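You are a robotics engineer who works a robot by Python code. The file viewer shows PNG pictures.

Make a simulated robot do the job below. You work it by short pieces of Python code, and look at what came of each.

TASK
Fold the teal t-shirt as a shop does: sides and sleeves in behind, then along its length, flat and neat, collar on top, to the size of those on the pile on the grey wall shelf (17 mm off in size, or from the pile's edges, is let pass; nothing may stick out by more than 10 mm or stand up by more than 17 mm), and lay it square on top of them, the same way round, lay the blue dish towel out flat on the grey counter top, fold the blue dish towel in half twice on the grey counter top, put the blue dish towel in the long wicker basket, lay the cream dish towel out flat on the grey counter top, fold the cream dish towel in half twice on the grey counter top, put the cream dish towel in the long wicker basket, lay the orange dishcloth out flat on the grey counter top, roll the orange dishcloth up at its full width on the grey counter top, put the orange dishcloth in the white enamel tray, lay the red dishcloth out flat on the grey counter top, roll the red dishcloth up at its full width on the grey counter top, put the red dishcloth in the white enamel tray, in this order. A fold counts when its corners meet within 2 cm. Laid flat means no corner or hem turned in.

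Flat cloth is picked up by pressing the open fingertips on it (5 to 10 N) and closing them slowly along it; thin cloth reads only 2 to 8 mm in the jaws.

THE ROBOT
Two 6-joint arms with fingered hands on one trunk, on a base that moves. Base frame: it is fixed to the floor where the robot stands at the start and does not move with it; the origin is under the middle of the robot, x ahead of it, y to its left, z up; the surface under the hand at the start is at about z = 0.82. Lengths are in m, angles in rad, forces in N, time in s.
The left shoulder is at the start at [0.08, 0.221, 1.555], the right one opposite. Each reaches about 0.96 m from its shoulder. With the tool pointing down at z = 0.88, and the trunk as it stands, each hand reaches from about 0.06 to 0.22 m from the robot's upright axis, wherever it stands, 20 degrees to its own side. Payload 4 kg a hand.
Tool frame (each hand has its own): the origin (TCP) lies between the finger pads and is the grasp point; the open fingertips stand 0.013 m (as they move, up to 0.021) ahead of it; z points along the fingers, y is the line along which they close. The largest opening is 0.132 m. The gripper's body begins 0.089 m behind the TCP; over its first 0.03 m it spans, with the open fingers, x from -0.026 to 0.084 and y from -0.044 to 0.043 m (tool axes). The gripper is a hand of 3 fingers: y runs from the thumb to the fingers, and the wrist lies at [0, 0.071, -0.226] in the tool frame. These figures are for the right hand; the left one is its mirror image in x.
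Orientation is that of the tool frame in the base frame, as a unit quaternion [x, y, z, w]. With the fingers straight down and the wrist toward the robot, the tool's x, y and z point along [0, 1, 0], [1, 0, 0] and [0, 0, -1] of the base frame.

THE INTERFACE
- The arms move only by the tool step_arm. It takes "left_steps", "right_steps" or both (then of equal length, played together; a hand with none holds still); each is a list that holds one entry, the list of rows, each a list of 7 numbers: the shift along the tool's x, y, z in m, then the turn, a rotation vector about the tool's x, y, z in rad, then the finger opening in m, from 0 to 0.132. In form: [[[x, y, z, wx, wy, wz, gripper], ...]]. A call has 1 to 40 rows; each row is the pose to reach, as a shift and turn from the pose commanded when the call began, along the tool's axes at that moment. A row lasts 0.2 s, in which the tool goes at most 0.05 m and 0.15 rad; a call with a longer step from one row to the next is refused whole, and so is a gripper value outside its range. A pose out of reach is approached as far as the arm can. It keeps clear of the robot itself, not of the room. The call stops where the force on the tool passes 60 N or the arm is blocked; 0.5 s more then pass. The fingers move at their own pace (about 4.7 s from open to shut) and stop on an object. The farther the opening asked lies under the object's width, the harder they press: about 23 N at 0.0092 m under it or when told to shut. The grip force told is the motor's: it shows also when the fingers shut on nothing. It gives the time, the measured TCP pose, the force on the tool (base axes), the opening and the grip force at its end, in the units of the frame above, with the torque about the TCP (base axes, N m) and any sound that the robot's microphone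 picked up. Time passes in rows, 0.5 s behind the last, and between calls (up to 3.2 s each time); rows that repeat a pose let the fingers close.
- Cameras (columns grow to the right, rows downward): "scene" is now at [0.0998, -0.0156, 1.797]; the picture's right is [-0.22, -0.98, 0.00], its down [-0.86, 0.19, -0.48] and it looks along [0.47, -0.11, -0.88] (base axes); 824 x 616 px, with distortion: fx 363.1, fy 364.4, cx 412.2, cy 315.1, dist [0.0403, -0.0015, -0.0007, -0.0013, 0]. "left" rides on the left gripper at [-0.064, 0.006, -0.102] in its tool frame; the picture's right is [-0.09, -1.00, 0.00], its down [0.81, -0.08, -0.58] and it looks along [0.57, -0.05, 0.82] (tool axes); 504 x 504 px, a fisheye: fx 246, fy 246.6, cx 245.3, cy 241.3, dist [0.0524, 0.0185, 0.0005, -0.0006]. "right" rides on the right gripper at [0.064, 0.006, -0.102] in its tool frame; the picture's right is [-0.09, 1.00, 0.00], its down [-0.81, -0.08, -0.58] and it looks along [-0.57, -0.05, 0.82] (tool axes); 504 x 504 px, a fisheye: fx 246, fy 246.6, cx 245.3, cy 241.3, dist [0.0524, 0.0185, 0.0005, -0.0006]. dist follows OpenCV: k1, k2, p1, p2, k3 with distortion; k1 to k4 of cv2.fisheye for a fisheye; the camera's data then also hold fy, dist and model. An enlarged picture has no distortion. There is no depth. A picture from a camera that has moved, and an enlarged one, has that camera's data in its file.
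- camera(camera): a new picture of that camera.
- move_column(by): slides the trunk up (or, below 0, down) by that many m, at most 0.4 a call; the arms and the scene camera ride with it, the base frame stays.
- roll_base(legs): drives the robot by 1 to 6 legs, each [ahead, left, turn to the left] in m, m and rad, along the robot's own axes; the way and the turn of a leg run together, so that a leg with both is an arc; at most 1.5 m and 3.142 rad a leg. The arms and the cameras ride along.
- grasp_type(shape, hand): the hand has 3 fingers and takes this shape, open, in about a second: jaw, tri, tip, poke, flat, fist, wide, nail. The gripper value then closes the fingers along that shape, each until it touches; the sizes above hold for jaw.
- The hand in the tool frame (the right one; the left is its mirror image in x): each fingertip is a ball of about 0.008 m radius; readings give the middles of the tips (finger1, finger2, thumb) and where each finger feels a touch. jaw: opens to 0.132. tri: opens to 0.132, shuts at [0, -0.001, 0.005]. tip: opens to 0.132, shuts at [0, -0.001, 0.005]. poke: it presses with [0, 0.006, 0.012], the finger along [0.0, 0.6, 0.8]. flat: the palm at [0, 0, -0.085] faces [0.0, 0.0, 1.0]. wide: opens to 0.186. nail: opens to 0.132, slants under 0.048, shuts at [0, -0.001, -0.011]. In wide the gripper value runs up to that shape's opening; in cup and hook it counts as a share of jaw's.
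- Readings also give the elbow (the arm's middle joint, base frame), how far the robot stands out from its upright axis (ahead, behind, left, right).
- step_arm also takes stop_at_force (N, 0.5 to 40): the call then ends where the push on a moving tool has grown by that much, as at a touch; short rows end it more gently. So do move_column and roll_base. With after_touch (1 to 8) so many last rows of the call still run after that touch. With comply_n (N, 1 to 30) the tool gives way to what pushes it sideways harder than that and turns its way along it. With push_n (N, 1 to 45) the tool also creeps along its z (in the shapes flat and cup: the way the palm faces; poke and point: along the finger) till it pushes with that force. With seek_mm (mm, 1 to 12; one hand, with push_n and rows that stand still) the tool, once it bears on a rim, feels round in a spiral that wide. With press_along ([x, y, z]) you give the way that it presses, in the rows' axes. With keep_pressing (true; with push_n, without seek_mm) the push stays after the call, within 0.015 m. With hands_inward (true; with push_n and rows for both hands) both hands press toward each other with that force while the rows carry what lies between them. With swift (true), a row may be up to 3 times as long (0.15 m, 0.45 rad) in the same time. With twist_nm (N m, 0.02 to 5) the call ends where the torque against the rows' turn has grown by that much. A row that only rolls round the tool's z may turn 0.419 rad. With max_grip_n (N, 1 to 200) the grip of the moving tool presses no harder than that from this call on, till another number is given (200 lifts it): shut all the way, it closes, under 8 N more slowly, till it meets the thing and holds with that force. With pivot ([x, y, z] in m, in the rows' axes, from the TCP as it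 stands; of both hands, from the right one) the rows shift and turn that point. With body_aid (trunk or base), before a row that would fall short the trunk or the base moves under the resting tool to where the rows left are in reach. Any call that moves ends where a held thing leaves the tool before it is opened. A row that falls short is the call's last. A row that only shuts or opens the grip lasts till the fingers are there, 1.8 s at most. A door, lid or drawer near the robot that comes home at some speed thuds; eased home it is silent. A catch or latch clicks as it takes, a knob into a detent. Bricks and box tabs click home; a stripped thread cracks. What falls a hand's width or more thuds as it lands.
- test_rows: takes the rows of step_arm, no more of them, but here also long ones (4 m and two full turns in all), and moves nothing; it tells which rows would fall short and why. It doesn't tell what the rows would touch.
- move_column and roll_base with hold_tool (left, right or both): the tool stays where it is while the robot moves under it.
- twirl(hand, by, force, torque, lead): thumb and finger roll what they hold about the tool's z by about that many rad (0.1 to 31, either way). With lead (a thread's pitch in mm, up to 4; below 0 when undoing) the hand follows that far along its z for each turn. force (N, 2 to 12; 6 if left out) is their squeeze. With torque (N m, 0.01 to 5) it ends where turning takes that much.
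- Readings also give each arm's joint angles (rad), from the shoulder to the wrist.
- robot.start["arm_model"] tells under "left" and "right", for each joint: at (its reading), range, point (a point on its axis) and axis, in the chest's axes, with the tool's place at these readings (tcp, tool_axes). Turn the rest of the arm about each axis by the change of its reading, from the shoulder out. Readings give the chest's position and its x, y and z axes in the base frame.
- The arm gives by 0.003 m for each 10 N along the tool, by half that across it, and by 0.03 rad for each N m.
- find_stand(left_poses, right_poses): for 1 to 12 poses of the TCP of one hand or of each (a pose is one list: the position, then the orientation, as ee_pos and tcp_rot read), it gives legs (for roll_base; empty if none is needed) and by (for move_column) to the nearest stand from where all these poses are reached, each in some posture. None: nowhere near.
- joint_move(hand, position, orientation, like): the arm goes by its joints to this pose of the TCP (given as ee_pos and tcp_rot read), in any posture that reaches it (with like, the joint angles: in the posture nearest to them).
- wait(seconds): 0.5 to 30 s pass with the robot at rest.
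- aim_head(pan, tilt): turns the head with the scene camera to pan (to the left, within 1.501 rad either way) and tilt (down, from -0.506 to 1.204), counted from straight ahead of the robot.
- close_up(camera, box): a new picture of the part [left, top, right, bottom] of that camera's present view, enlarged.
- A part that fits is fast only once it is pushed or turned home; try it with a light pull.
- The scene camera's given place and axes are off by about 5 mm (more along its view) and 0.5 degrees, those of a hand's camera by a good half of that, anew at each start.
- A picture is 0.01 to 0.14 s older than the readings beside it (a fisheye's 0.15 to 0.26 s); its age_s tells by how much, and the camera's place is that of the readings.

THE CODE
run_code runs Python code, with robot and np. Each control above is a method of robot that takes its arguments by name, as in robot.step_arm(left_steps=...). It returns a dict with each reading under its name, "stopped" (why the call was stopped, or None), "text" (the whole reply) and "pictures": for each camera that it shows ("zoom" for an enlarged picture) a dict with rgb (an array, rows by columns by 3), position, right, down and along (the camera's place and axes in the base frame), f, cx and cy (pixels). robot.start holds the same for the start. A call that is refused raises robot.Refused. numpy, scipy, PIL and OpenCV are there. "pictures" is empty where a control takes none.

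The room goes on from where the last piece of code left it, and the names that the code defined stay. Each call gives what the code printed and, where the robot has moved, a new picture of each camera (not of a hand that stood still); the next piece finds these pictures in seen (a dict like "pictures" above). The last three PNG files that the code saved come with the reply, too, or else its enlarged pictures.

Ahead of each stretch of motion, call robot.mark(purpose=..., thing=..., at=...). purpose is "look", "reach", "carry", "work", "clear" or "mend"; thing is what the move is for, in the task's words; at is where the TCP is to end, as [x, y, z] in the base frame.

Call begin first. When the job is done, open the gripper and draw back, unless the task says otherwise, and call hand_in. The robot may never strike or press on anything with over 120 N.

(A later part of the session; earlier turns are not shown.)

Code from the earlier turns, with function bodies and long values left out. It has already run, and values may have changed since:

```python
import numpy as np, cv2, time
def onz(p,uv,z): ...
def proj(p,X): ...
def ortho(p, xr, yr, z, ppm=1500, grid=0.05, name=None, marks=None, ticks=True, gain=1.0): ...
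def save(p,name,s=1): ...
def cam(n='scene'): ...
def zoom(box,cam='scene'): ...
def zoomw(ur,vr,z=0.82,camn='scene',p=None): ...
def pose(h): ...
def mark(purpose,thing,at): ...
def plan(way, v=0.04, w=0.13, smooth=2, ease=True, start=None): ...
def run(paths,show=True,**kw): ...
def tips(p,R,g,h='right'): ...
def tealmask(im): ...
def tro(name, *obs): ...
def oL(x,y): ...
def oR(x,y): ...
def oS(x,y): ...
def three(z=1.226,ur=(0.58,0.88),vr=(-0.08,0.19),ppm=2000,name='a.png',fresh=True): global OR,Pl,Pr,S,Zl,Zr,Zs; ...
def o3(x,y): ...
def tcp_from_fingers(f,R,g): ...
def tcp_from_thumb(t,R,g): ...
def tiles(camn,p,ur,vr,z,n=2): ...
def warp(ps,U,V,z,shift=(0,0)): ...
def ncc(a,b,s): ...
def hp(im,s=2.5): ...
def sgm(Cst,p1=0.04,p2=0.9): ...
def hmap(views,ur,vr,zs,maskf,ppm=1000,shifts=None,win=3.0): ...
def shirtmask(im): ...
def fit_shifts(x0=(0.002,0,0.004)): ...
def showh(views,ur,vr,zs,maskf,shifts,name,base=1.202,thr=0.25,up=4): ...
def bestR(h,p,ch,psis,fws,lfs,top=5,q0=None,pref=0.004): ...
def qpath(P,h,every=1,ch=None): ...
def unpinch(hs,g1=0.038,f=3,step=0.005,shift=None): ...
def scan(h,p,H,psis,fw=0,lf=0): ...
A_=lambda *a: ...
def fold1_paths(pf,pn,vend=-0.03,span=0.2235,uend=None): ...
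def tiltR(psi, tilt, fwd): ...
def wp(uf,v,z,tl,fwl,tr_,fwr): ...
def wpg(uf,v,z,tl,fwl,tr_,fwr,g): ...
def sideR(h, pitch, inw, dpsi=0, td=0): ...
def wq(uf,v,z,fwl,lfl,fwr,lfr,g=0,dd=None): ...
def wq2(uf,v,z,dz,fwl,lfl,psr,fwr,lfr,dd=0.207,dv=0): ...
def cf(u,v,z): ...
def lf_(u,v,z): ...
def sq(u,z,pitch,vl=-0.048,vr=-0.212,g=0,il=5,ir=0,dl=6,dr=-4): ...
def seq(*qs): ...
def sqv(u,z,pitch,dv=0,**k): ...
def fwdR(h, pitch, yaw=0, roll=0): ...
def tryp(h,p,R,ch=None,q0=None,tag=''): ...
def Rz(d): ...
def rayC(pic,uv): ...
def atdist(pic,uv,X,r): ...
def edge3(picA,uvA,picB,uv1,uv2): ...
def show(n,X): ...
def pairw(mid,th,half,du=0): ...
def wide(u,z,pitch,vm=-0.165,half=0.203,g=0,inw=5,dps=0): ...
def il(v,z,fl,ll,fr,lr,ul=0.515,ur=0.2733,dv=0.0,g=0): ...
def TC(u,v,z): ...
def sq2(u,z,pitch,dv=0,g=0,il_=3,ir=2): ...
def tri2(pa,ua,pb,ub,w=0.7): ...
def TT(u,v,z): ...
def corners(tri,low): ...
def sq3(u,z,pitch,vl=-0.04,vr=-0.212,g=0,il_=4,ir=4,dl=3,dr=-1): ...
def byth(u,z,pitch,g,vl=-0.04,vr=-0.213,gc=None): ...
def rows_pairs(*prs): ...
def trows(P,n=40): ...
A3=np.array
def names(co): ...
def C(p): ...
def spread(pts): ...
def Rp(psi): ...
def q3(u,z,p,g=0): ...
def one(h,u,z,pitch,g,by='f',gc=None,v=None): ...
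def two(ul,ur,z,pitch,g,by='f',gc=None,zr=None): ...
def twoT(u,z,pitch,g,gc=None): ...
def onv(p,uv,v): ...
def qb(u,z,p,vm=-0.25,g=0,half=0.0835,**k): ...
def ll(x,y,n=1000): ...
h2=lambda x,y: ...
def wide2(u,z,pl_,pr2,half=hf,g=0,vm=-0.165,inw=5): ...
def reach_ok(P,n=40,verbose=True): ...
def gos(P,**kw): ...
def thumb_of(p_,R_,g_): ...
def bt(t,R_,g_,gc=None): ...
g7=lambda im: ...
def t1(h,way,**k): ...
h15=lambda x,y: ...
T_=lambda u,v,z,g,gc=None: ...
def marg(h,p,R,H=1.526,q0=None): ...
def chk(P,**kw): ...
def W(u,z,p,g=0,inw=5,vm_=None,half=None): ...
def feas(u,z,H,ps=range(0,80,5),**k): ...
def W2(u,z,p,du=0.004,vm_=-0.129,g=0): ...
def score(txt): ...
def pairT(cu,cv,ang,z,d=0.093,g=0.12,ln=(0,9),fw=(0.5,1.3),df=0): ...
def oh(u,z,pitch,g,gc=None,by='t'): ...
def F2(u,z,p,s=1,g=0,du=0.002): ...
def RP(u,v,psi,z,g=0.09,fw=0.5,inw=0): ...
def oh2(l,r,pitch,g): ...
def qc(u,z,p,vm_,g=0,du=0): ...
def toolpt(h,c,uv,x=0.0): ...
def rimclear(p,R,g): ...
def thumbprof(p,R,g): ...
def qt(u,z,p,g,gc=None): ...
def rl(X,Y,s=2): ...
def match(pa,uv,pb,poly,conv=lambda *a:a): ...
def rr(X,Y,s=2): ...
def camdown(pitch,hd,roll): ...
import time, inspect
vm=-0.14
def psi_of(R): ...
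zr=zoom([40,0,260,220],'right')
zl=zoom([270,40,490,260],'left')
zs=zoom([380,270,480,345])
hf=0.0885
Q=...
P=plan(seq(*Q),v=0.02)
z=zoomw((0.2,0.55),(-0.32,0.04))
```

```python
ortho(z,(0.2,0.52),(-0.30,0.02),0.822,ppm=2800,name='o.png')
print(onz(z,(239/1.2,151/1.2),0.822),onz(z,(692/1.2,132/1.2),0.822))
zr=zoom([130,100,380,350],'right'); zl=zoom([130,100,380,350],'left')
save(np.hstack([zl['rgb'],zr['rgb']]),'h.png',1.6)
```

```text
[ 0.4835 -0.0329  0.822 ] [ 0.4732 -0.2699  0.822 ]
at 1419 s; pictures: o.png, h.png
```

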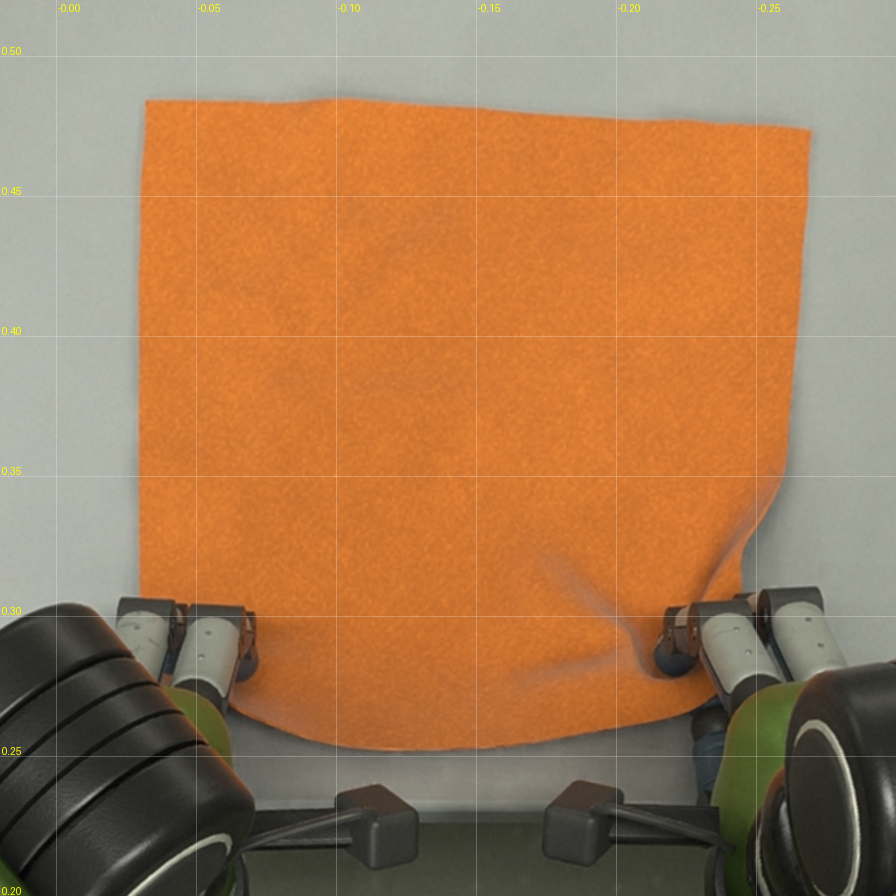

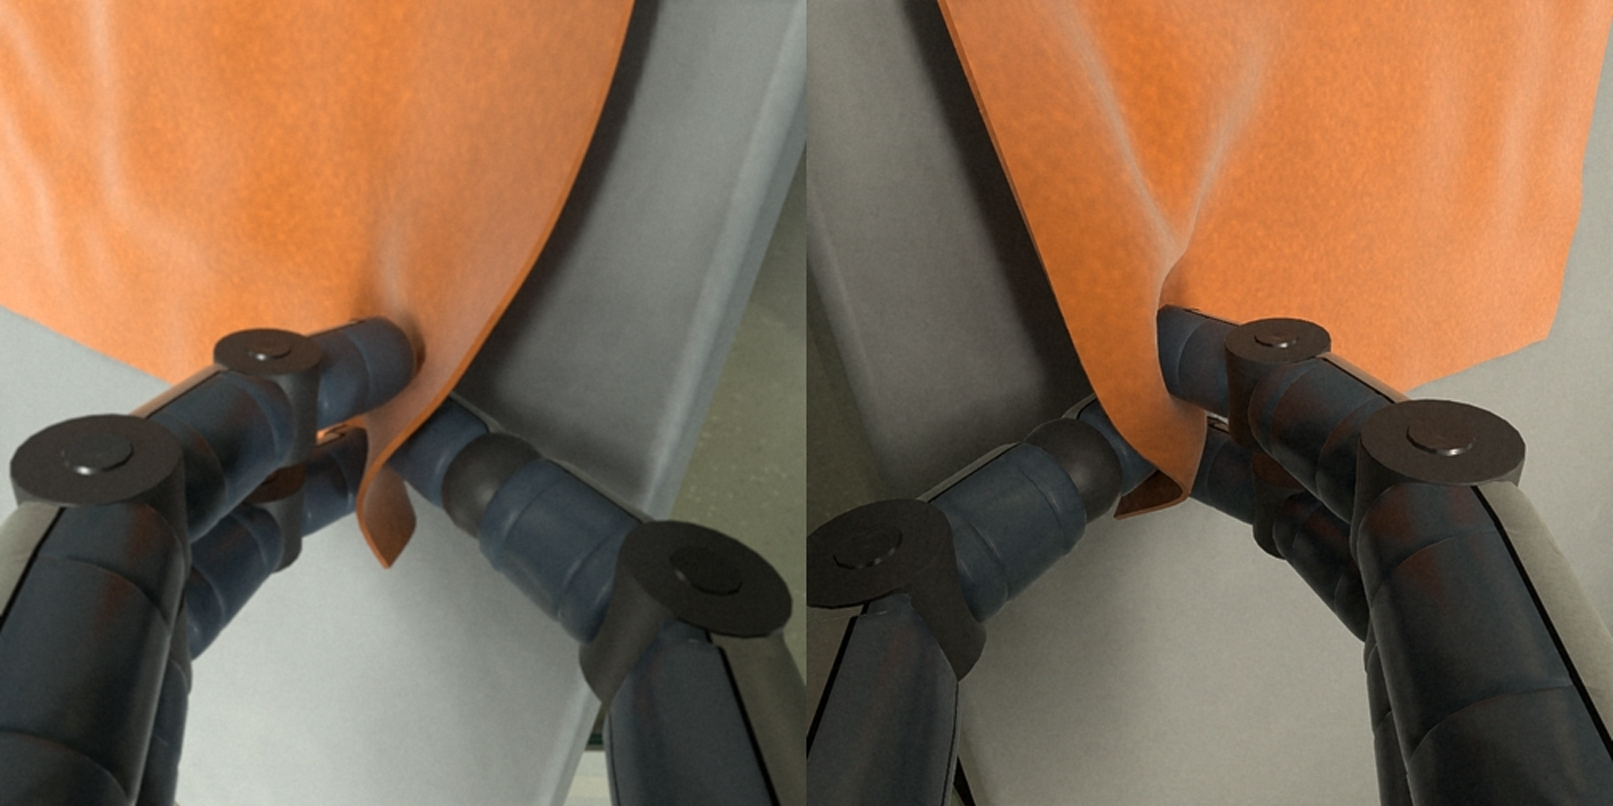

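```python
way={}
for h,s in (('left',1),('right',-1)):
    p,R=pose(h); t=tips(p,R,0)[2]; print(h,np.round(t,4))
    R2=sideR(h,36,5); R3=sideR(h,30,4)
    way[h]=[bt(t,R,0.014),bt(t+A3([0,0,-0.002]),R,0.028),bt(t+A3([-0.008,s*0.010,-0.004]),R2,0.038),bt(t+A3([-0.028,s*0.026,-0.005]),R2,0.05),bt(t+A3([-0.052,s*0.032,-0.005]),R3,0.062),bt(t+A3([-0.066,s*0.025,0.012]),sideR(h,22,4),0.075)]
P=plan(way,v=0.008,smooth=1)
print(len(P['left']),[round(x[2],3) for x in P['left']])
mark('clear','orange dishcloth',tuple(way['right'][-1][0]))
gos(P)
S=cam('scene'); 
z=zoomw((0.2,0.55),(-0.32,0.04)); ortho(z,(0.2,0.52),(-0.30,0.02),0.822,ppm=2800,name='o.png')
```

```text
left [ 0.2688 -0.0506  0.8359]
right [ 0.2693 -0.2269  0.836 ]
12 [0.007, 0.022, 0.033, 0.039, 0.043, 0.047, 0.051, 0.056, 0.061, 0.067, 0.072, 0.075]
 chk left n 12 err 0.0001 [] jmargin 0.35 dq 0.08 clear 0.004 tknuckle/counter@0 q [-0.65 -0.38  1.84  0.25 -1.66  0.7 ]
 chk right n 12 err 0.0001 [] jmargin 0.26 dq 0.09 clear 0.004 tknuckle/counter@0 q [-0.21 -0.43  1.87  0.09 -1.75  0.09]
 arms apart 0.029 cam/cam@0
left [ 0.2443 -0.0256  0.8693] psi -0 z [ 0.37 -0.07 -0.93] F [-0.1 -0.9 -0.1] w 0.0746 g 0.1 q [-0.66 -0.39  1.85  0.25 -1.66  0.71]
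right [ 0.2461 -0.2525  0.8688] psi 0 z [ 0.38  0.07 -0.92] F [ 0.2  1.1 -0.5] w 0.0754 g 0.1 q [-0.22 -0.44  1.88  0.09 -1.75  0.1 ]
chest [-0.0412 -0.0679  1.5411] hd -5.1 t 1421.9 stopped None
at 1422 s; pictures: scene, right, left, o.png
```

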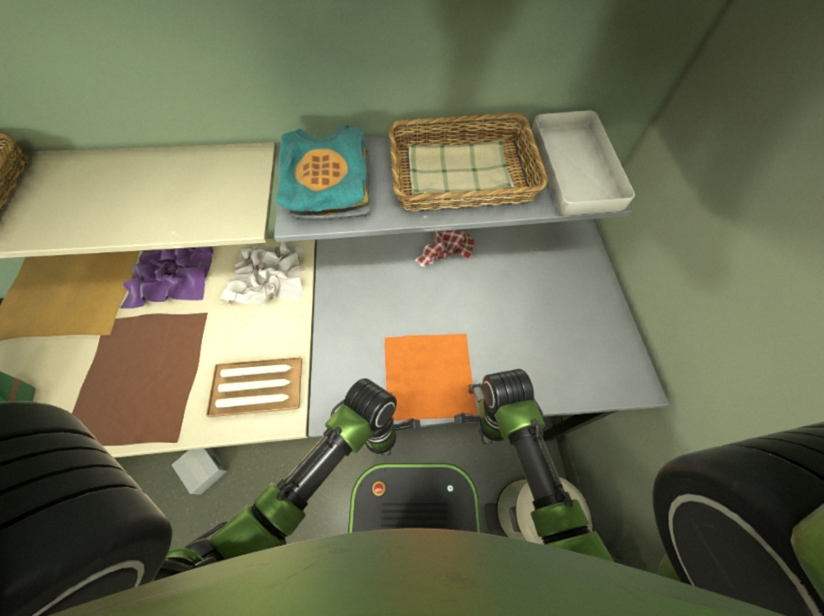

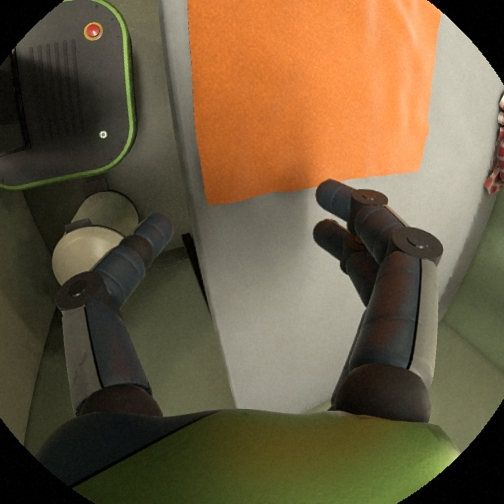

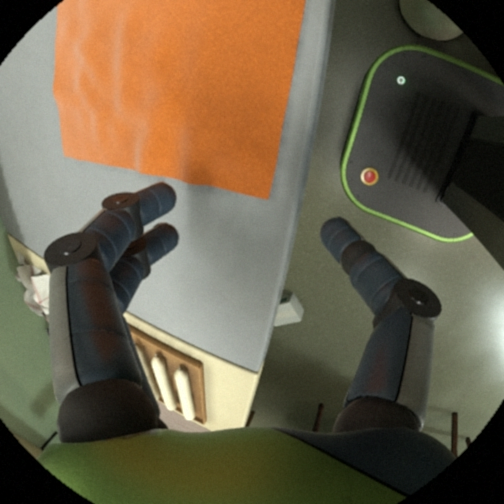

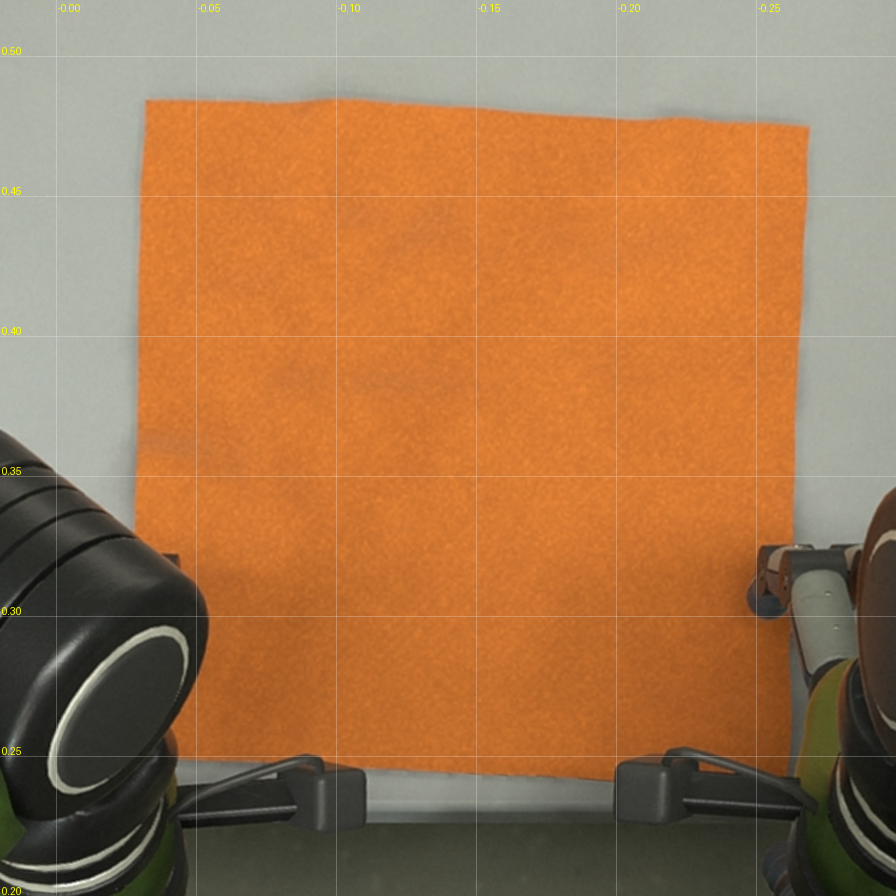

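```python
import cv2
class Sim2:
    # 2D strip, unit mass per node; x along U, y = height over the counter; counter edge at x=0
    def __init__(s,n=20,L=0.237,c=0.016,t=0.003,mut=0.4,muc=0.7,muf=1.0,x0=0.005,mfr=0.0,dt=4e-4):
        s.n=n; s.l=L/(n-1); s.t=t; s.mut=mut; s.muc=muc; s.muf=muf; s.dt=dt
        s.x=np.c_[x0+np.arange(n)*s.l,np.full(n,t/2)]; s.v=np.zeros((n,2))
        s.kb=9.81/s.l*c**3/s.l; s.ks=0.5/dt**2; s.kc=0.12/dt**2
        s.th0=np.zeros(n-2); s.mfr=mfr
        s.stT=np.zeros(n); s.stC=np.zeros((n,n-1)); s.stF=None; s.stE=np.zeros(n-1)
        I,J=np.meshgrid(np.arange(n),np.arange(n-1),indexing='ij'); s.mask=(J>I+0.5)|(J<I-1.5)
        s.fr=[]; s.pairs=None; s.k=0
    def step(s,C,Cv,Rad):
        x,v,dt,n=s.x,s.v,s.dt,s.n
        F=np.zeros((n,2)); F[:,1]-=9.81
        e=x[1:]-x[:-1]; le=np.hypot(e[:,0],e[:,1]); u=e/le[:,None]; dv=v[1:]-v[:-1]
        f=(s.ks*(le-s.l)+0.15/dt*(dv*u).sum(1))[:,None]*u; F[:-1]+=f; F[1:]-=f
        nr=np.c_[-u[:,1],u[:,0]]
        th=np.arctan2(u[:-1,0]*u[1:,1]-u[:-1,1]*u[1:,0],(u[:-1]*u[1:]).sum(1))
        om=(dv*nr).sum(1)/le; 
        M=s.kb*th+s.kb*0.02*(om[1:]-om[:-1])
        if s.mfr>0:
            d=np.clip(th-s.th0,-s.mfr/4,s.mfr/4); s.th0=th-d; M=M+4*s.kb*d
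        T=np.zeros(n-1); T[1:]-=M; T[:-1]+=M
        f=(T/le)[:,None]*nr; F[1:]+=f; F[:-1]-=f
        # table
        pen=np.where((x[:,0]>0)&(x[:,1]>-0.004),s.t/2-x[:,1],0); N=np.where(pen>0,np.maximum(s.kc*pen-0.2/dt*v[:,1],0),0)
        s.stT=np.clip(s.stT-s.kc*v[:,0]*dt,-s.mut*N,s.mut*N); F[:,0]+=s.stT; F[:,1]+=N
        # self
        if s.k%10==0:
            d=x[:,None]-x[None,:-1]; a=np.clip((d*u[None]).sum(2)/le,0,1); r=d-a[...,None]*e[None]
            s.pairs=np.nonzero(s.mask&(np.hypot(r[...,0],r[...,1])<s.t+0.003))
        s.k+=1
        i,j=s.pairs
        if len(i):
            d=x[i]-x[j]; a=np.clip((d*u[j]).sum(1)/le[j],0,1); r=d-a[:,None]*e[j]; ds=np.hypot(r[:,0],r[:,1])+1e-9; nn=r/ds[:,None]
            rv=v[i]-v[j]-a[:,None]*dv[j]; pen=s.t-ds; N=np.where(pen>0,np.maximum(0.4*s.kc*pen-0.05/dt*(rv*nn).sum(1),0),0)
            tt=np.c_[-nn[:,1],nn[:,0]]; st=np.clip(s.stC[i,j]-0.4*s.kc*(rv*tt).sum(1)*dt,-s.muc*N,s.muc*N); s.stC[i,j]=st
            f=N[:,None]*nn+st[:,None]*tt; np.add.at(F,i,f); np.add.at(F,j,-f*(1-a)[:,None]); np.add.at(F,j+1,-f*a[:,None])
        # balls (last = counter edge)
        if s.stF is None or s.stF.shape[0]!=len(C): s.stF=np.zeros((len(C),n-1))
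        d=C[:,None]-x[None,:-1]; a=np.clip((d*u[None]).sum(2)/le,0,1); r=a[...,None]*e[None]-d; ds=np.hypot(r[...,0],r[...,1])+1e-9
        pen=Rad[:,None]+s.t/2-ds; b,j=np.nonzero(pen>0); st0=s.stF; s.stF=np.zeros_like(st0)
        if len(b):
            nn=r[b,j]/ds[b,j][:,None]; aa=a[b,j]; rv=v[j]+aa[:,None]*dv[j]-Cv[b]
            N=np.maximum(0.5*s.kc*pen[b,j]-0.05/dt*(rv*nn).sum(1),0); tt=np.c_[-nn[:,1],nn[:,0]]; mu=np.where(b==len(C)-1,s.mut,s.muf)
            st=np.clip(st0[b,j]-0.5*s.kc*(rv*tt).sum(1)*dt,-mu*N,mu*N); s.stF[b,j]=st
            f=N[:,None]*nn+st[:,None]*tt; np.add.at(F,j,f*(1-aa)[:,None]); np.add.at(F,j+1,f*aa[:,None])
        s.v=(v+F*dt)*(1-8*dt); s.x=x+s.v*dt
    def balls(s,q):
        # q = (u, z, pitch, g) of the TCP
        u,z,p,g=q; p=np.radians(p); Y=np.array([np.cos(p),np.sin(p)]); Z=np.array([np.sin(p),-np.cos(p)]); o=np.array([u,z]); C=[];R=[]
        for sg in (1,-1):
            k=np.array([[0.0085+g/2,0.0045],[0.018+0.95*g/2,-0.009],[0.043+0.62*g/2,-0.037]])
            pts=[k[0],k[0]*2/3+k[1]/3,k[0]/3+k[1]*2/3,k[1]]+[k[1]+(k[2]-k[1])*a/6 for a in (1,2,3,4)]+[k[2]]
            for (yy,zz),r in zip(pts,[0.008]*8+[0.0135]): C.append(o+sg*yy*Y+zz*Z); R.append(r)
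        C.append([0.003,-0.003]); R.append(0.003)
        return np.array(C),np.array(R)
    def go(s,qs,T=0.25,snap=True):
        for q in qs:
            q=np.array(q,float)
            if not hasattr(s,'q'): s.q=q
            m=int(T/s.dt/10)
            for a in range(m):
                C0,R=s.balls(s.q+(q-s.q)*a/m); C1,_=s.balls(s.q+(q-s.q)*(a+1)/m); Cv=(C1-C0)/(10*s.dt)
                for b in range(10): s.step(C0+Cv*b*s.dt,Cv,R)
            s.q=q
            if snap: s.fr.append((s.x.copy(),C1,R,s.wind()))
    def wind(s):
        e=s.x[:-1]-s.x[1:]; a=np.unwrap(np.arctan2(e[::-1,1],e[::-1,0])); return -np.degrees(a[-1]-a[0])
def qT(u,z,p,g,by='t'):
    pr=np.radians(p); Y=np.array([np.cos(pr),np.sin(pr)]); Z=np.array([np.sin(pr),-np.cos(pr)]); sg=-1 if by=='t' else 1
    o=np.array([u,z])-sg*(0.0085+g/2)*Y-0.0045*Z; return (o[0],o[1],p,g)
def draw2(rows,name='sim.png',xr=(-0.06,0.14),yr=(-0.045,0.065),ppm=1100,cols=8):
    w=int((xr[1]-xr[0])*ppm); h=int((yr[1]-yr[0])*ppm); ims=[]
    for frs in rows:
        frs=list(frs); frs+= [None]*((-len(frs))%cols); row=[]
        for fr in frs:
            im=np.full((h,w,3),255,np.uint8)
            if fr is not None:
                x,C,R,wd=fr; T=lambda p:(int((p[0]-xr[0])*ppm*16),int((yr[1]-p[1])*ppm*16))
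                cv2.rectangle(im,T((0,0)),T((0.5,-0.03)),(200,200,200),-1,cv2.LINE_AA,4)
                for c_,r in zip(C[:-1],R): cv2.circle(im,T(c_),int(r*ppm*16),(90,120,170),-1,cv2.LINE_AA,4)
                cv2.polylines(im,[np.array([T(p) for p in x],np.int32)],False,(240,100,0),2,cv2.LINE_AA,4); cv2.circle(im,T(x[0]),40,(0,0,0),-1,cv2.LINE_AA,4)
                cv2.putText(im,'%d'%wd,(3,14),0,0.45,(0,0,0),1)
            im[:,-1]=0; im[-1]=0; row.append(im)
        for i in range(0,len(row),cols): ims.append(np.hstack(row[i:i+cols]))
    save(np.vstack(ims),name,1)
t0=time.time(); rows=[]
for c in (0.011,0.016,0.022):
    s=Sim2(c=c,x0=-0.03,mfr=0.2)
    s.go([qT(-0.03,-0.04,60,0.06)],0.4)
    s.go([qT(-0.012,-0.035,62,0.06),qT(-0.015,-0.008,62,0.05)],0.25,False)
    s.go([qT(-0.014,-0.002,62,0.0)],0.3)
    s.go([qT(-0.002,0.022,25,0.0),qT(0.018,0.030,-15,0.0),qT(0.034,0.026,-35,0.0),qT(0.034,0.026,-10,0.03),qT(0.04,0.02,0,0.05),qT(0.04,0.06,0,0.05)],0.3)
    rows.append(s.fr)
draw2(rows); print(time.time()-t0)
```

```text
3.372034788131714
at 1422 s; pictures: sim.png
```

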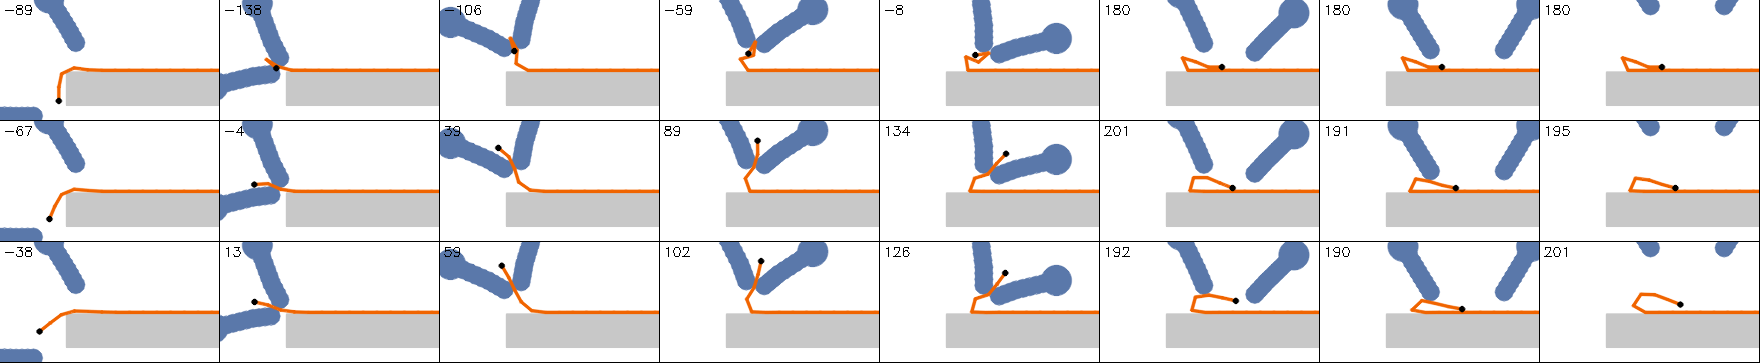

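```python
VL,VR=-0.061,-0.221; INW=8
def hp(h,u,z,pitch,g,by='t',gc=None,v=None,inw=None):
    v=(VL if h=='left' else VR) if v is None else v
    R_=sideR(h,pitch,INW if inw is None else inw)
    t=(tcp_from_fingers if by=='f' else tcp_from_thumb)(A3([u,v,z]),R_,g)
    return (t,R_,g if gc is None else gc)
def hq(u,z,pitch,g,by='t',gc=None,du=0,**k): return {'left':hp('left',u+du,z,pitch,g,by,gc,**k),'right':hp('right',u-du,z,pitch,g,by,gc,**k)}
P=plan(seq(hq(0.289,0.862,22,0.078,'f',du=0.004),hq(0.290,0.8335,22,0.078,'f',du=0.004)),v=0.014)
print(chk(P))
mark('reach','orange dishcloth',tuple(P['right'][-1][0]))
gos(P)
for h in ('left','right'): print(h,np.round(tips(*pose(h),0.078),4).tolist())
S=cam('scene'); z=zoomw((0.2,0.55),(-0.32,0.04)); ortho(z,(0.2,0.52),(-0.30,0.02),0.822,ppm=2000,name='o.png')
```

```text
chk left n 7 err 0.0000 [] jmargin 0.35 dq 0.05 clear 0.038 tknuckle/counter@6 q [-0.69 -0.3   1.63  0.3  -1.49  0.66]
 chk right n 7 err 0.0000 [] jmargin 0.26 dq 0.04 clear 0.039 fknuckle/counter@6 q [-0.29 -0.4   1.7   0.17 -1.6   0.1 ]
 arms apart 0.017 cam/cam@4

 chk left n 7 err 0.0000 [] jmargin 0.35 dq 0.05 clear 0.038 tknuckle/counter@6 q [-0.69 -0.3   1.63  0.3  -1.49  0.66]
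 chk right n 7 err 0.0000 [] jmargin 0.26 dq 0.04 clear 0.039 fknuckle/counter@6 q [-0.29 -0.4   1.7   0.17 -1.6   0.1 ]
 arms apart 0.017 cam/cam@4
left [ 0.2489 -0.0608  0.821 ] psi 0 z [ 0.37 -0.14 -0.92] F [-0.1 -0.8 -0.2] w 0.0774 g 0.0 q [-0.7  -0.31  1.64  0.3  -1.48  0.66]
right [ 0.2402 -0.2214  0.8206] psi -0 z [ 0.37  0.14 -0.92] F [ 0.2  1.3 -0.2] w 0.0781 g 0.0 q [-0.3  -0.4   1.71  0.17 -1.6   0.12]
chest [-0.0414 -0.068   1.5411] hd -5.1 t 1423.7 stopped None
left [[0.2949, -0.0496, 0.8325], [0.2937, -0.0734, 0.8356], [0.2059, -0.0614, 0.7993]]
right [[0.285, -0.209, 0.8351], [0.2862, -0.2327, 0.832], [0.1971, -0.2207, 0.799]]
at 1424 s; pictures: scene, right, left, o.png
```

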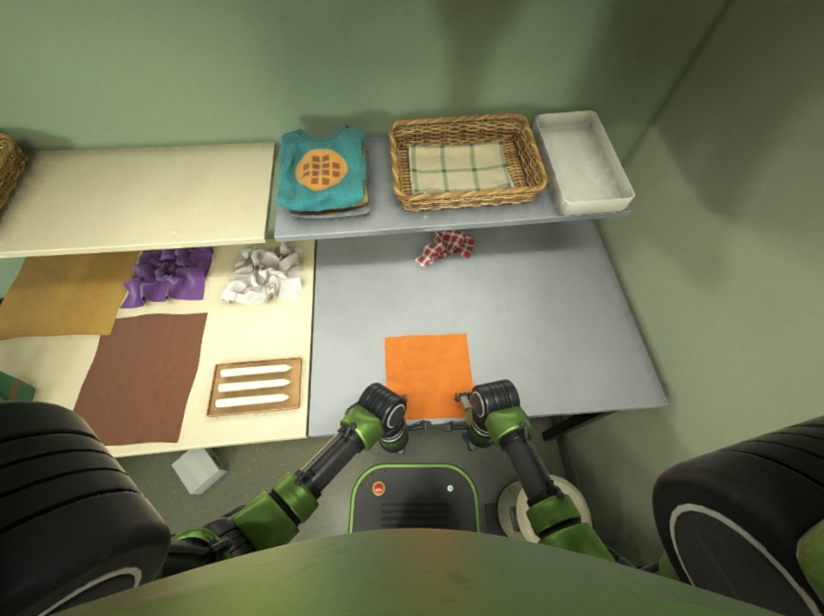

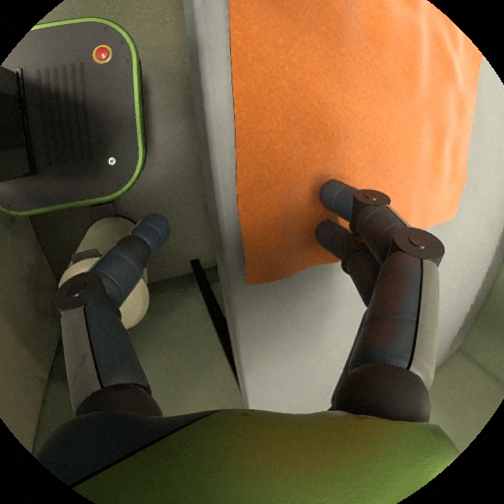

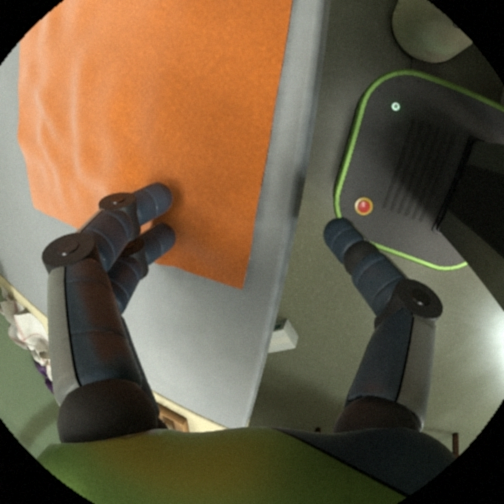

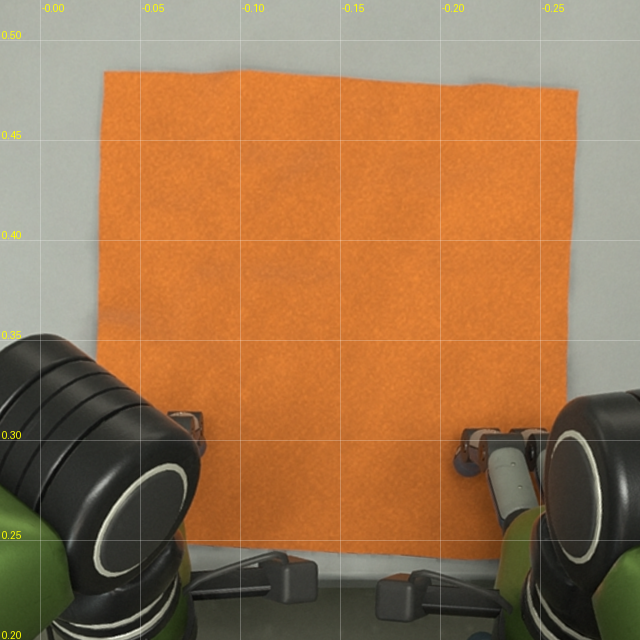

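```python
P={}
for h,d in (('left',0.040),('right',0.034)):
    p,R=pose(h); p=p+A3([0,0,-0.0015])
    P[h]=[(p,R,0.078)]*3+[(p+A3([-d*a,0,0]),R,0.078) for a in (0.06,0.2,0.36,0.52,0.68,0.84,0.95,1)]
mark('work','orange dishcloth',tuple(P['right'][-1][0]))
run(P,push_n=3)
for h in ('left','right'): print(h,np.round(tips(*pose(h),0.078),4).tolist())
S=cam('scene'); z=zoomw((0.17,0.5),(-0.32,0.04)); ortho(z,(0.17,0.49),(-0.30,0.02),0.822,ppm=2400,name='o.png')
zr=zoom([100,100,380,380],'right'); zl=zoom([124,100,404,380],'left')
save(np.hstack([zl['rgb'],zr['rgb']]),'h.png',1.6)
```

```text
left [ 0.2136 -0.0627  0.8136] psi -0 z [ 0.39 -0.14 -0.91] F [ 2.8 -0.3 10.4] w 0.0795 g 0.1 q [-0.83 -0.36  1.66  0.31 -1.4   0.78]
right [ 0.2121 -0.2196  0.8138] psi -0 z [ 0.39  0.13 -0.91] F [3.1 0.5 9.6] w 0.0802 g 0.1 q [-0.34 -0.47  1.72  0.18 -1.52  0.15]
chest [-0.0421 -0.0675  1.5412] hd -5.1 t 1426.5 stopped None
left [[0.2595, -0.0516, 0.8259], [0.2581, -0.0753, 0.829], [0.171, -0.0632, 0.7912]]
right [[0.2567, -0.2072, 0.8291], [0.2579, -0.231, 0.8261], [0.1694, -0.2189, 0.7914]]
at 1427 s; pictures: scene, right, left, o.png, h.png
```

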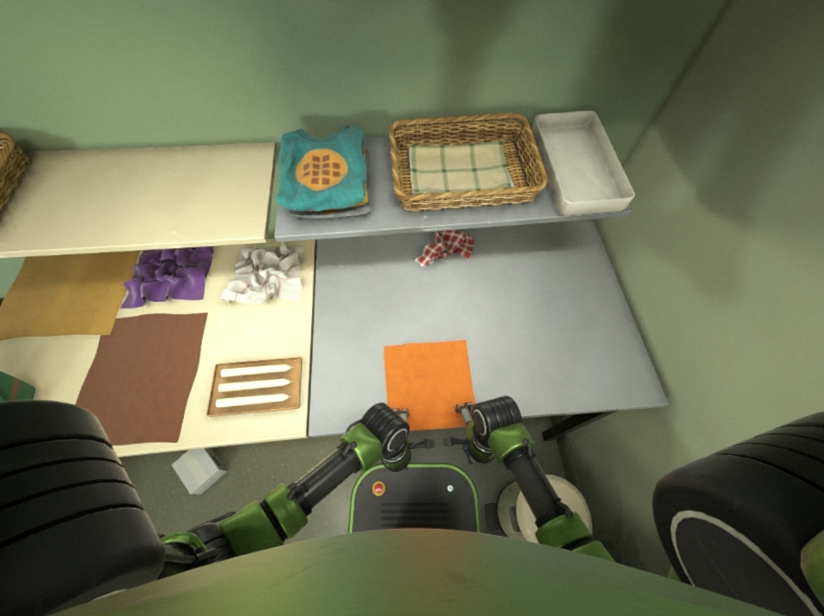

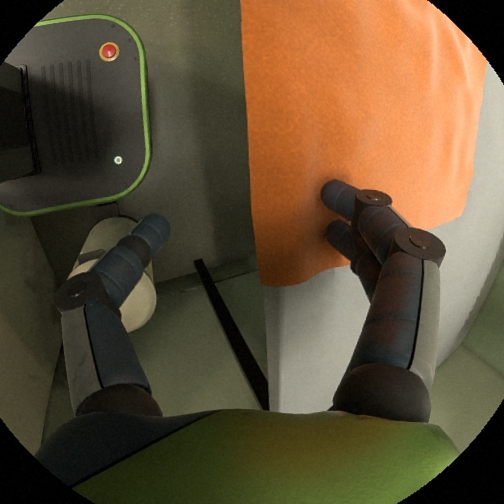

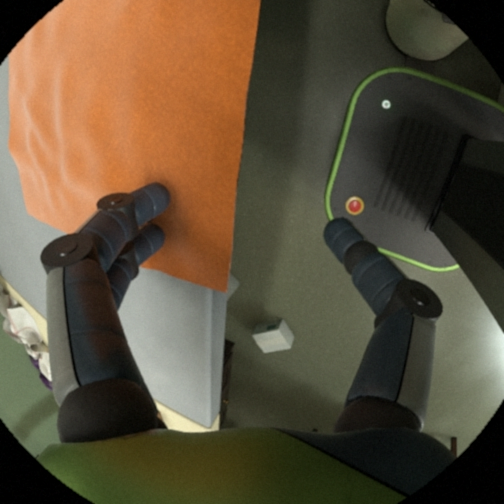

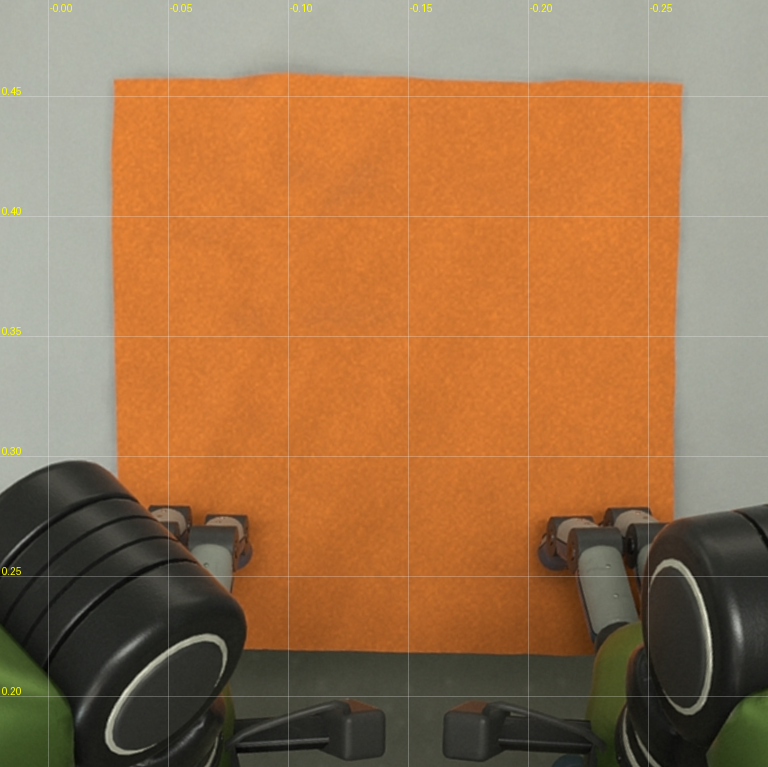

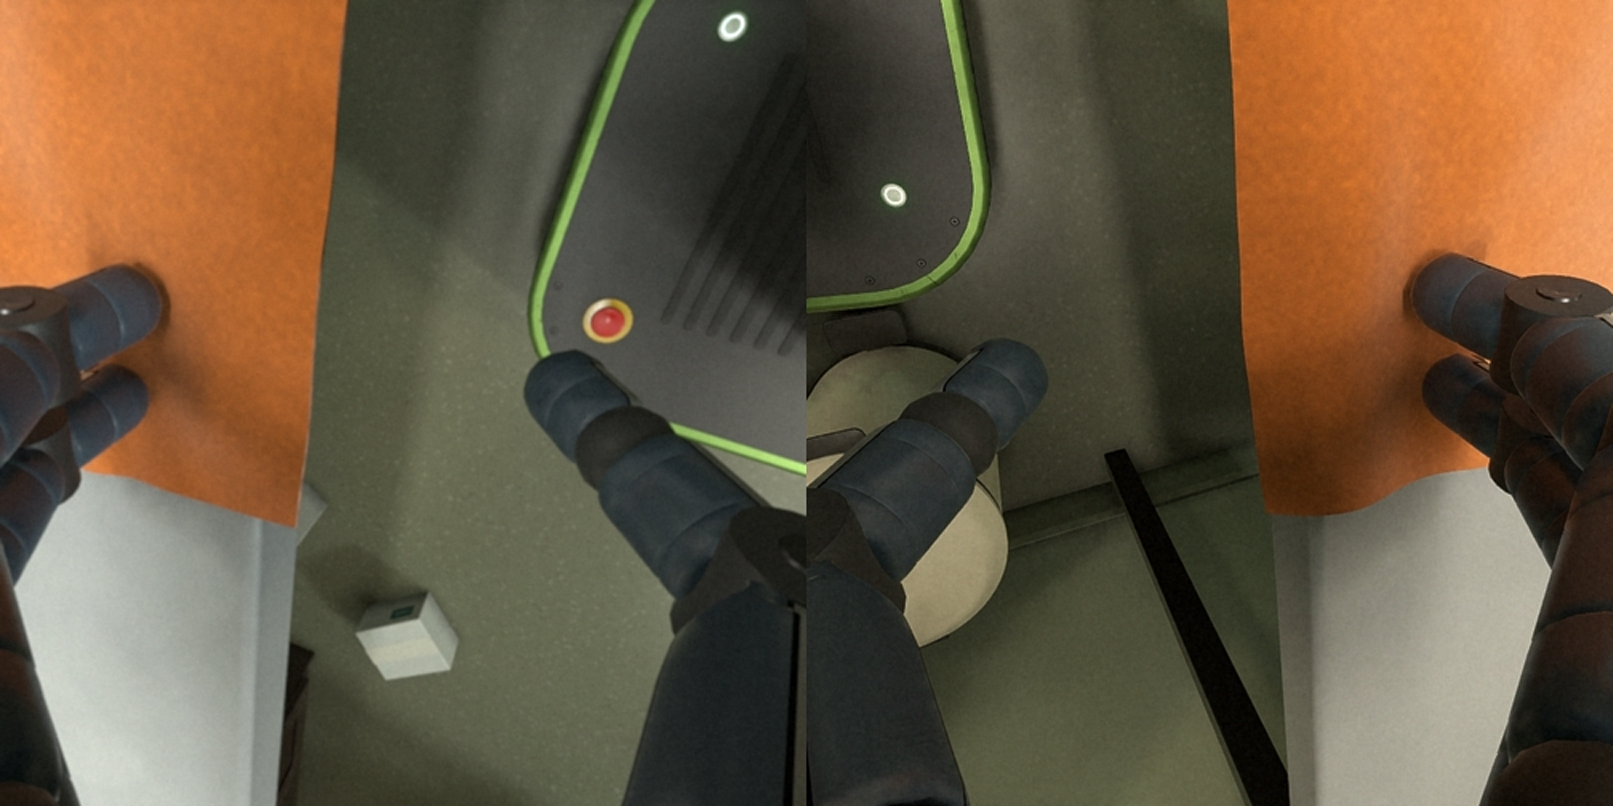

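```python
for zz in (0.822,0.816,0.81,0.804):
    print(zz,onz(zl,(297/1.6,527/1.6),zz),onz(zl,(346/1.6,5/1.6),zz),onz(zr,(1268/1.6-504,514/1.6),zz),onz(zr,(1228/1.6-504,5/1.6),zz),onz(z,proj(z,A3([0.2185,-0.14,0.822])),zz))
```

```text
0.822 [ 0.2175 -0.0281  0.822 ] [ 0.2159 -0.1274  0.822 ] [ 0.2142 -0.2508  0.822 ] [ 0.2143 -0.1572  0.822 ] [ 0.2185 -0.14    0.822 ]
0.816 [ 0.2201 -0.0228  0.816 ] [ 0.2184 -0.1284  0.816 ] [ 0.2168 -0.2559  0.816 ] [ 0.2169 -0.1563  0.816 ] [ 0.2195 -0.1404  0.816 ]
0.81 [ 0.2227 -0.0175  0.81  ] [ 0.2209 -0.1294  0.81  ] [ 0.2193 -0.261   0.81  ] [ 0.2194 -0.1555  0.81  ] [ 0.2206 -0.1408  0.81  ]
0.804 [ 0.2253 -0.0122  0.804 ] [ 0.2234 -0.1303  0.804 ] [ 0.2219 -0.2661  0.804 ] [ 0.2219 -0.1546  0.804 ] [ 0.2216 -0.1412  0.804 ]
at 1427 s; pictures: none, as the robot has not moved
```

```python
import copy
def first(c=0.014,n=20,mut=0.4,muc=0.7,muf=1.0,mfr=0.15,t=0.003):
    s=Sim2(c=c,n=n,mut=mut,muc=muc,muf=muf,x0=-0.026,mfr=mfr,t=t)
    s.go([qT(-0.03,-0.04,60,0.06)],0.3,False)
    s.go([qT(-0.014,-0.04,62,0.06),qT(-0.016,-0.008,62,0.05),qT(-0.012,-0.002,62,0.0)],0.25,False)
    s.go([qT(-0.003,0.022,25,0.0),qT(0.014,0.030,-10,0.0),qT(0.028,0.024,-30,0.0),qT(0.030,0.024,-10,0.03),qT(0.03,0.03,0,0.05)],0.3,False)
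    s.go([qT(0.0,0.04,0,0.07)],0.3)
    return s
PS=[dict(c=0.011),dict(c=0.014,n=16,mut=0.3,muc=1.0),dict(c=0.017,muf=0.7),dict(c=0.014,n=26,mut=0.5,muc=0.6)]
S0=[first(**k) for k in PS]
def bbox(s):
    x=s.x; up=x[:,1]>0.0035
    return x[:,0].min(), (x[up,0].max() if up.any() else 0), x[:,1].max()
for s in S0: print(np.round(bbox(s),4),s.wind())
rows=[]
for s in S0:
    s=copy.deepcopy(s); a,b,h=bbox(s)
    # pinch: fingers at the front of the strip, thumb behind
    f=b+0.004; g=f-(a-0.012)-0.017
    s.go([qT(f,0.03,0,g,'f')],0.25,False); s.go([qT(f,0.0112,0,g,'f')],0.25)
    s.go([qT(f,0.0112,0,g*0.6,'f'),qT(f,0.0112,-5,g*0.3,'f'),qT(f,0.0115,-25,0.008,'f'),qT(f+0.022,0.013,-30,0.012,'f'),qT(f+0.04,0.013,-15,0.03,'f'),qT(f+0.04,0.04,0,0.06,'f')],0.3)
    rows.append(s.fr)
draw2(rows,xr=(-0.04,0.14),yr=(-0.01,0.065),ppm=1200)
```

```text
[-0.0057  0.      0.003 ] -84.94901500429721
[0.0183 0.0629 0.0092] 180.1766128707134
[0.0223 0.0572 0.0153] 206.96553486542985
[0.0157 0.0501 0.0142] 202.22611138946988
at 1427 s; pictures: sim.png
```

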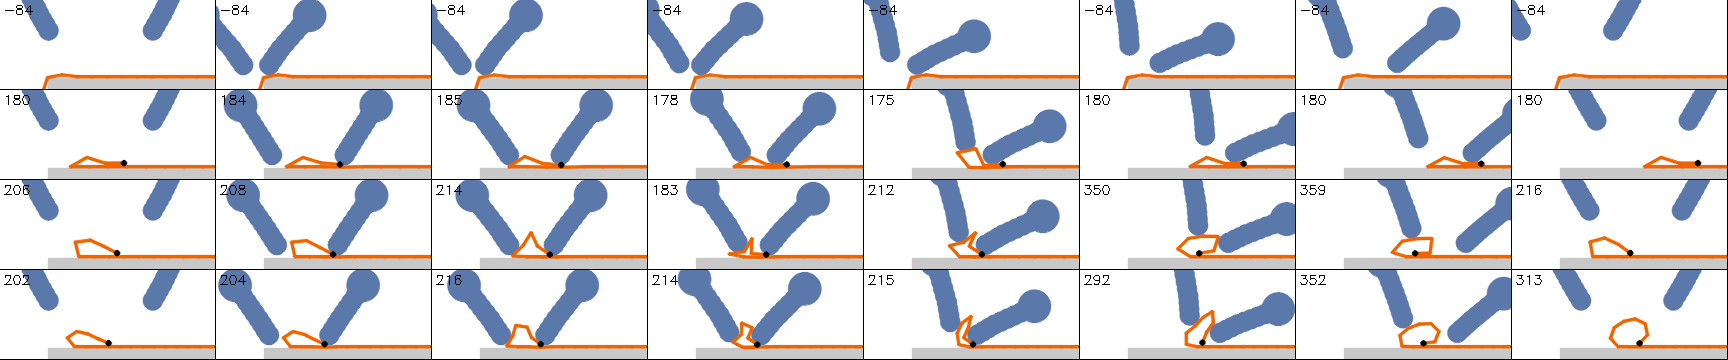

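```python
vm=-0.141; hf=0.08
for H in (1.541,1.585):
    print(H,[(u,feas(u,0.845,H,ps=range(-60,95,5),inw=8)) for u in (0.24,0.28,0.33,0.38,0.44,0.5)])
def first(c=0.014,n=20,mut=0.3,muc=0.7,muf=1.0,mfr=0.15,t=0.003,uf=0.028):
    s=Sim2(c=c,n=n,mut=mut,muc=muc,muf=muf,x0=-0.026,mfr=mfr,t=t)
    s.go([qT(-0.013,-0.0095,62,0.03)],0.1,False)
    s.go([qT(-0.012,-0.002,62,0.0)],0.25,False)
    s.go([qT(-0.003,0.022,25,0.0),qT(0.014,0.030,0,0.0),qT(uf,0.024,-15,0.0),qT(uf+0.002,0.024,-5,0.03),qT(uf+0.002,0.03,0,0.05)],0.3,False)
    s.go([qT(0.0,0.04,20,0.03)],0.3)
    return s
PS=[dict(c=0.011),dict(c=0.014,n=16,muc=1.0),dict(c=0.017,muf=0.7),dict(c=0.014,n=26,muc=0.5)]
S0=[first(**k) for k in PS]
for s in S0: print(np.round(bbox(s),4),s.wind())
rows=[]
for hh in (0.0075,0.011):
  for s in S0:
    s=copy.deepcopy(s); a,b,h=bbox(s)
    s.go([qT(a+0.005,0.04,43,0)],0.25,False); s.go([qT(a+0.005,0.008+hh,43,0)],0.25,False)
    s.go([qT(a+0.005+d,0.008+hh+0.04*d,43,0) for d in (0.015,0.03,0.045,0.06,0.08,0.1)]+[qT(a+0.11,0.05,43,0)],0.3)
    rows.append(s.fr)
draw2(rows,xr=(-0.02,0.16),yr=(-0.005,0.05),ppm=1200)
```

```text
1.541 [(0.24, (10, 90)), (0.28, (10, 90)), (0.33, (10, 90)), (0.38, (10, 90)), (0.44, (-5, 90)), (0.5, (5, 85))]
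1.585 [(0.24, (0, 90)), (0.28, (0, 90)), (0.33, (-20, 90)), (0.38, (-10, 90)), (0.44, (0, 90)), (0.5, (15, 85))]
[0.0122 0.0474 0.0079] 180.1875237732151
[0.0214 0.0652 0.0103] 181.8233087684948
[0.0246 0.0603 0.0146] 204.31546975756137
[0.0178 0.0531 0.0138] 196.97748824377004
at 1427 s; pictures: sim.png
```

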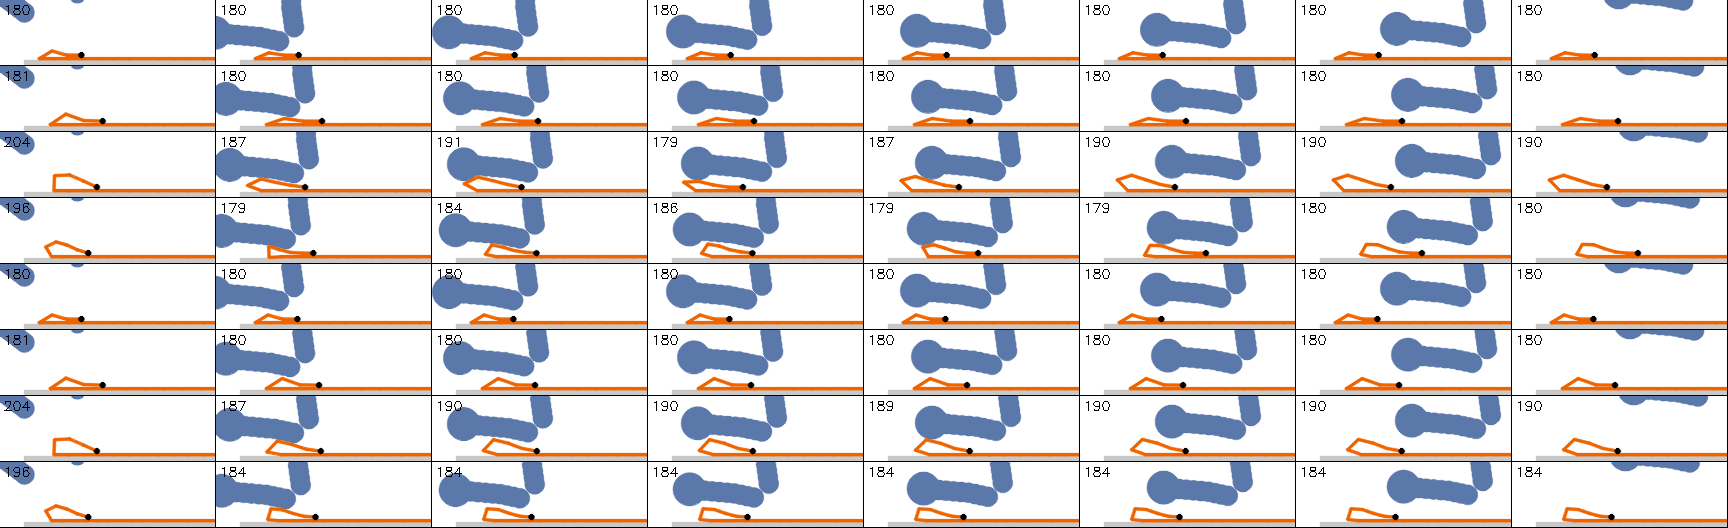

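```python
def shift(s,dx): s.x[:,0]+=dx
def flick(s,oh_=0.018,snap=True):
    a,b,h=bbox(s); shift(s,-oh_-a); del s.q; s.stF=None
    s.go([qT(-0.035,-0.03,55,0.07)],0.3,snap)
    a,b,h=bbox(s); w=b-a
    s.go([qT(-0.014,-0.028,55,0.07)],0.2,False)
    s.go([qT(-0.014,-0.004,50,0.07),qT(-0.008,0.012,35,0.07),qT(b-0.02,0.022,20,0.07),qT(b-0.002,0.026,10,0.07),qT(b+0.014,0.024,10,0.07),qT(b+0.02,0.018,10,0.07),qT(b+0.02,0.05,10,0.07)],0.28,snap)
    return s
PS=[dict(c=0.011),dict(c=0.014,n=16,muc=1.0),dict(c=0.017,muf=0.7),dict(c=0.014,n=26,muc=0.5)]
S0=[first(**k) for k in PS]
rows=[]
for s in S0:
    s=copy.deepcopy(s); flick(s); flick(s); rows.append(s.fr[1:])
draw2(rows,xr=(-0.05,0.12),yr=(-0.03,0.055),ppm=1250)
```

```text
at 1427 s; pictures: sim.png
```

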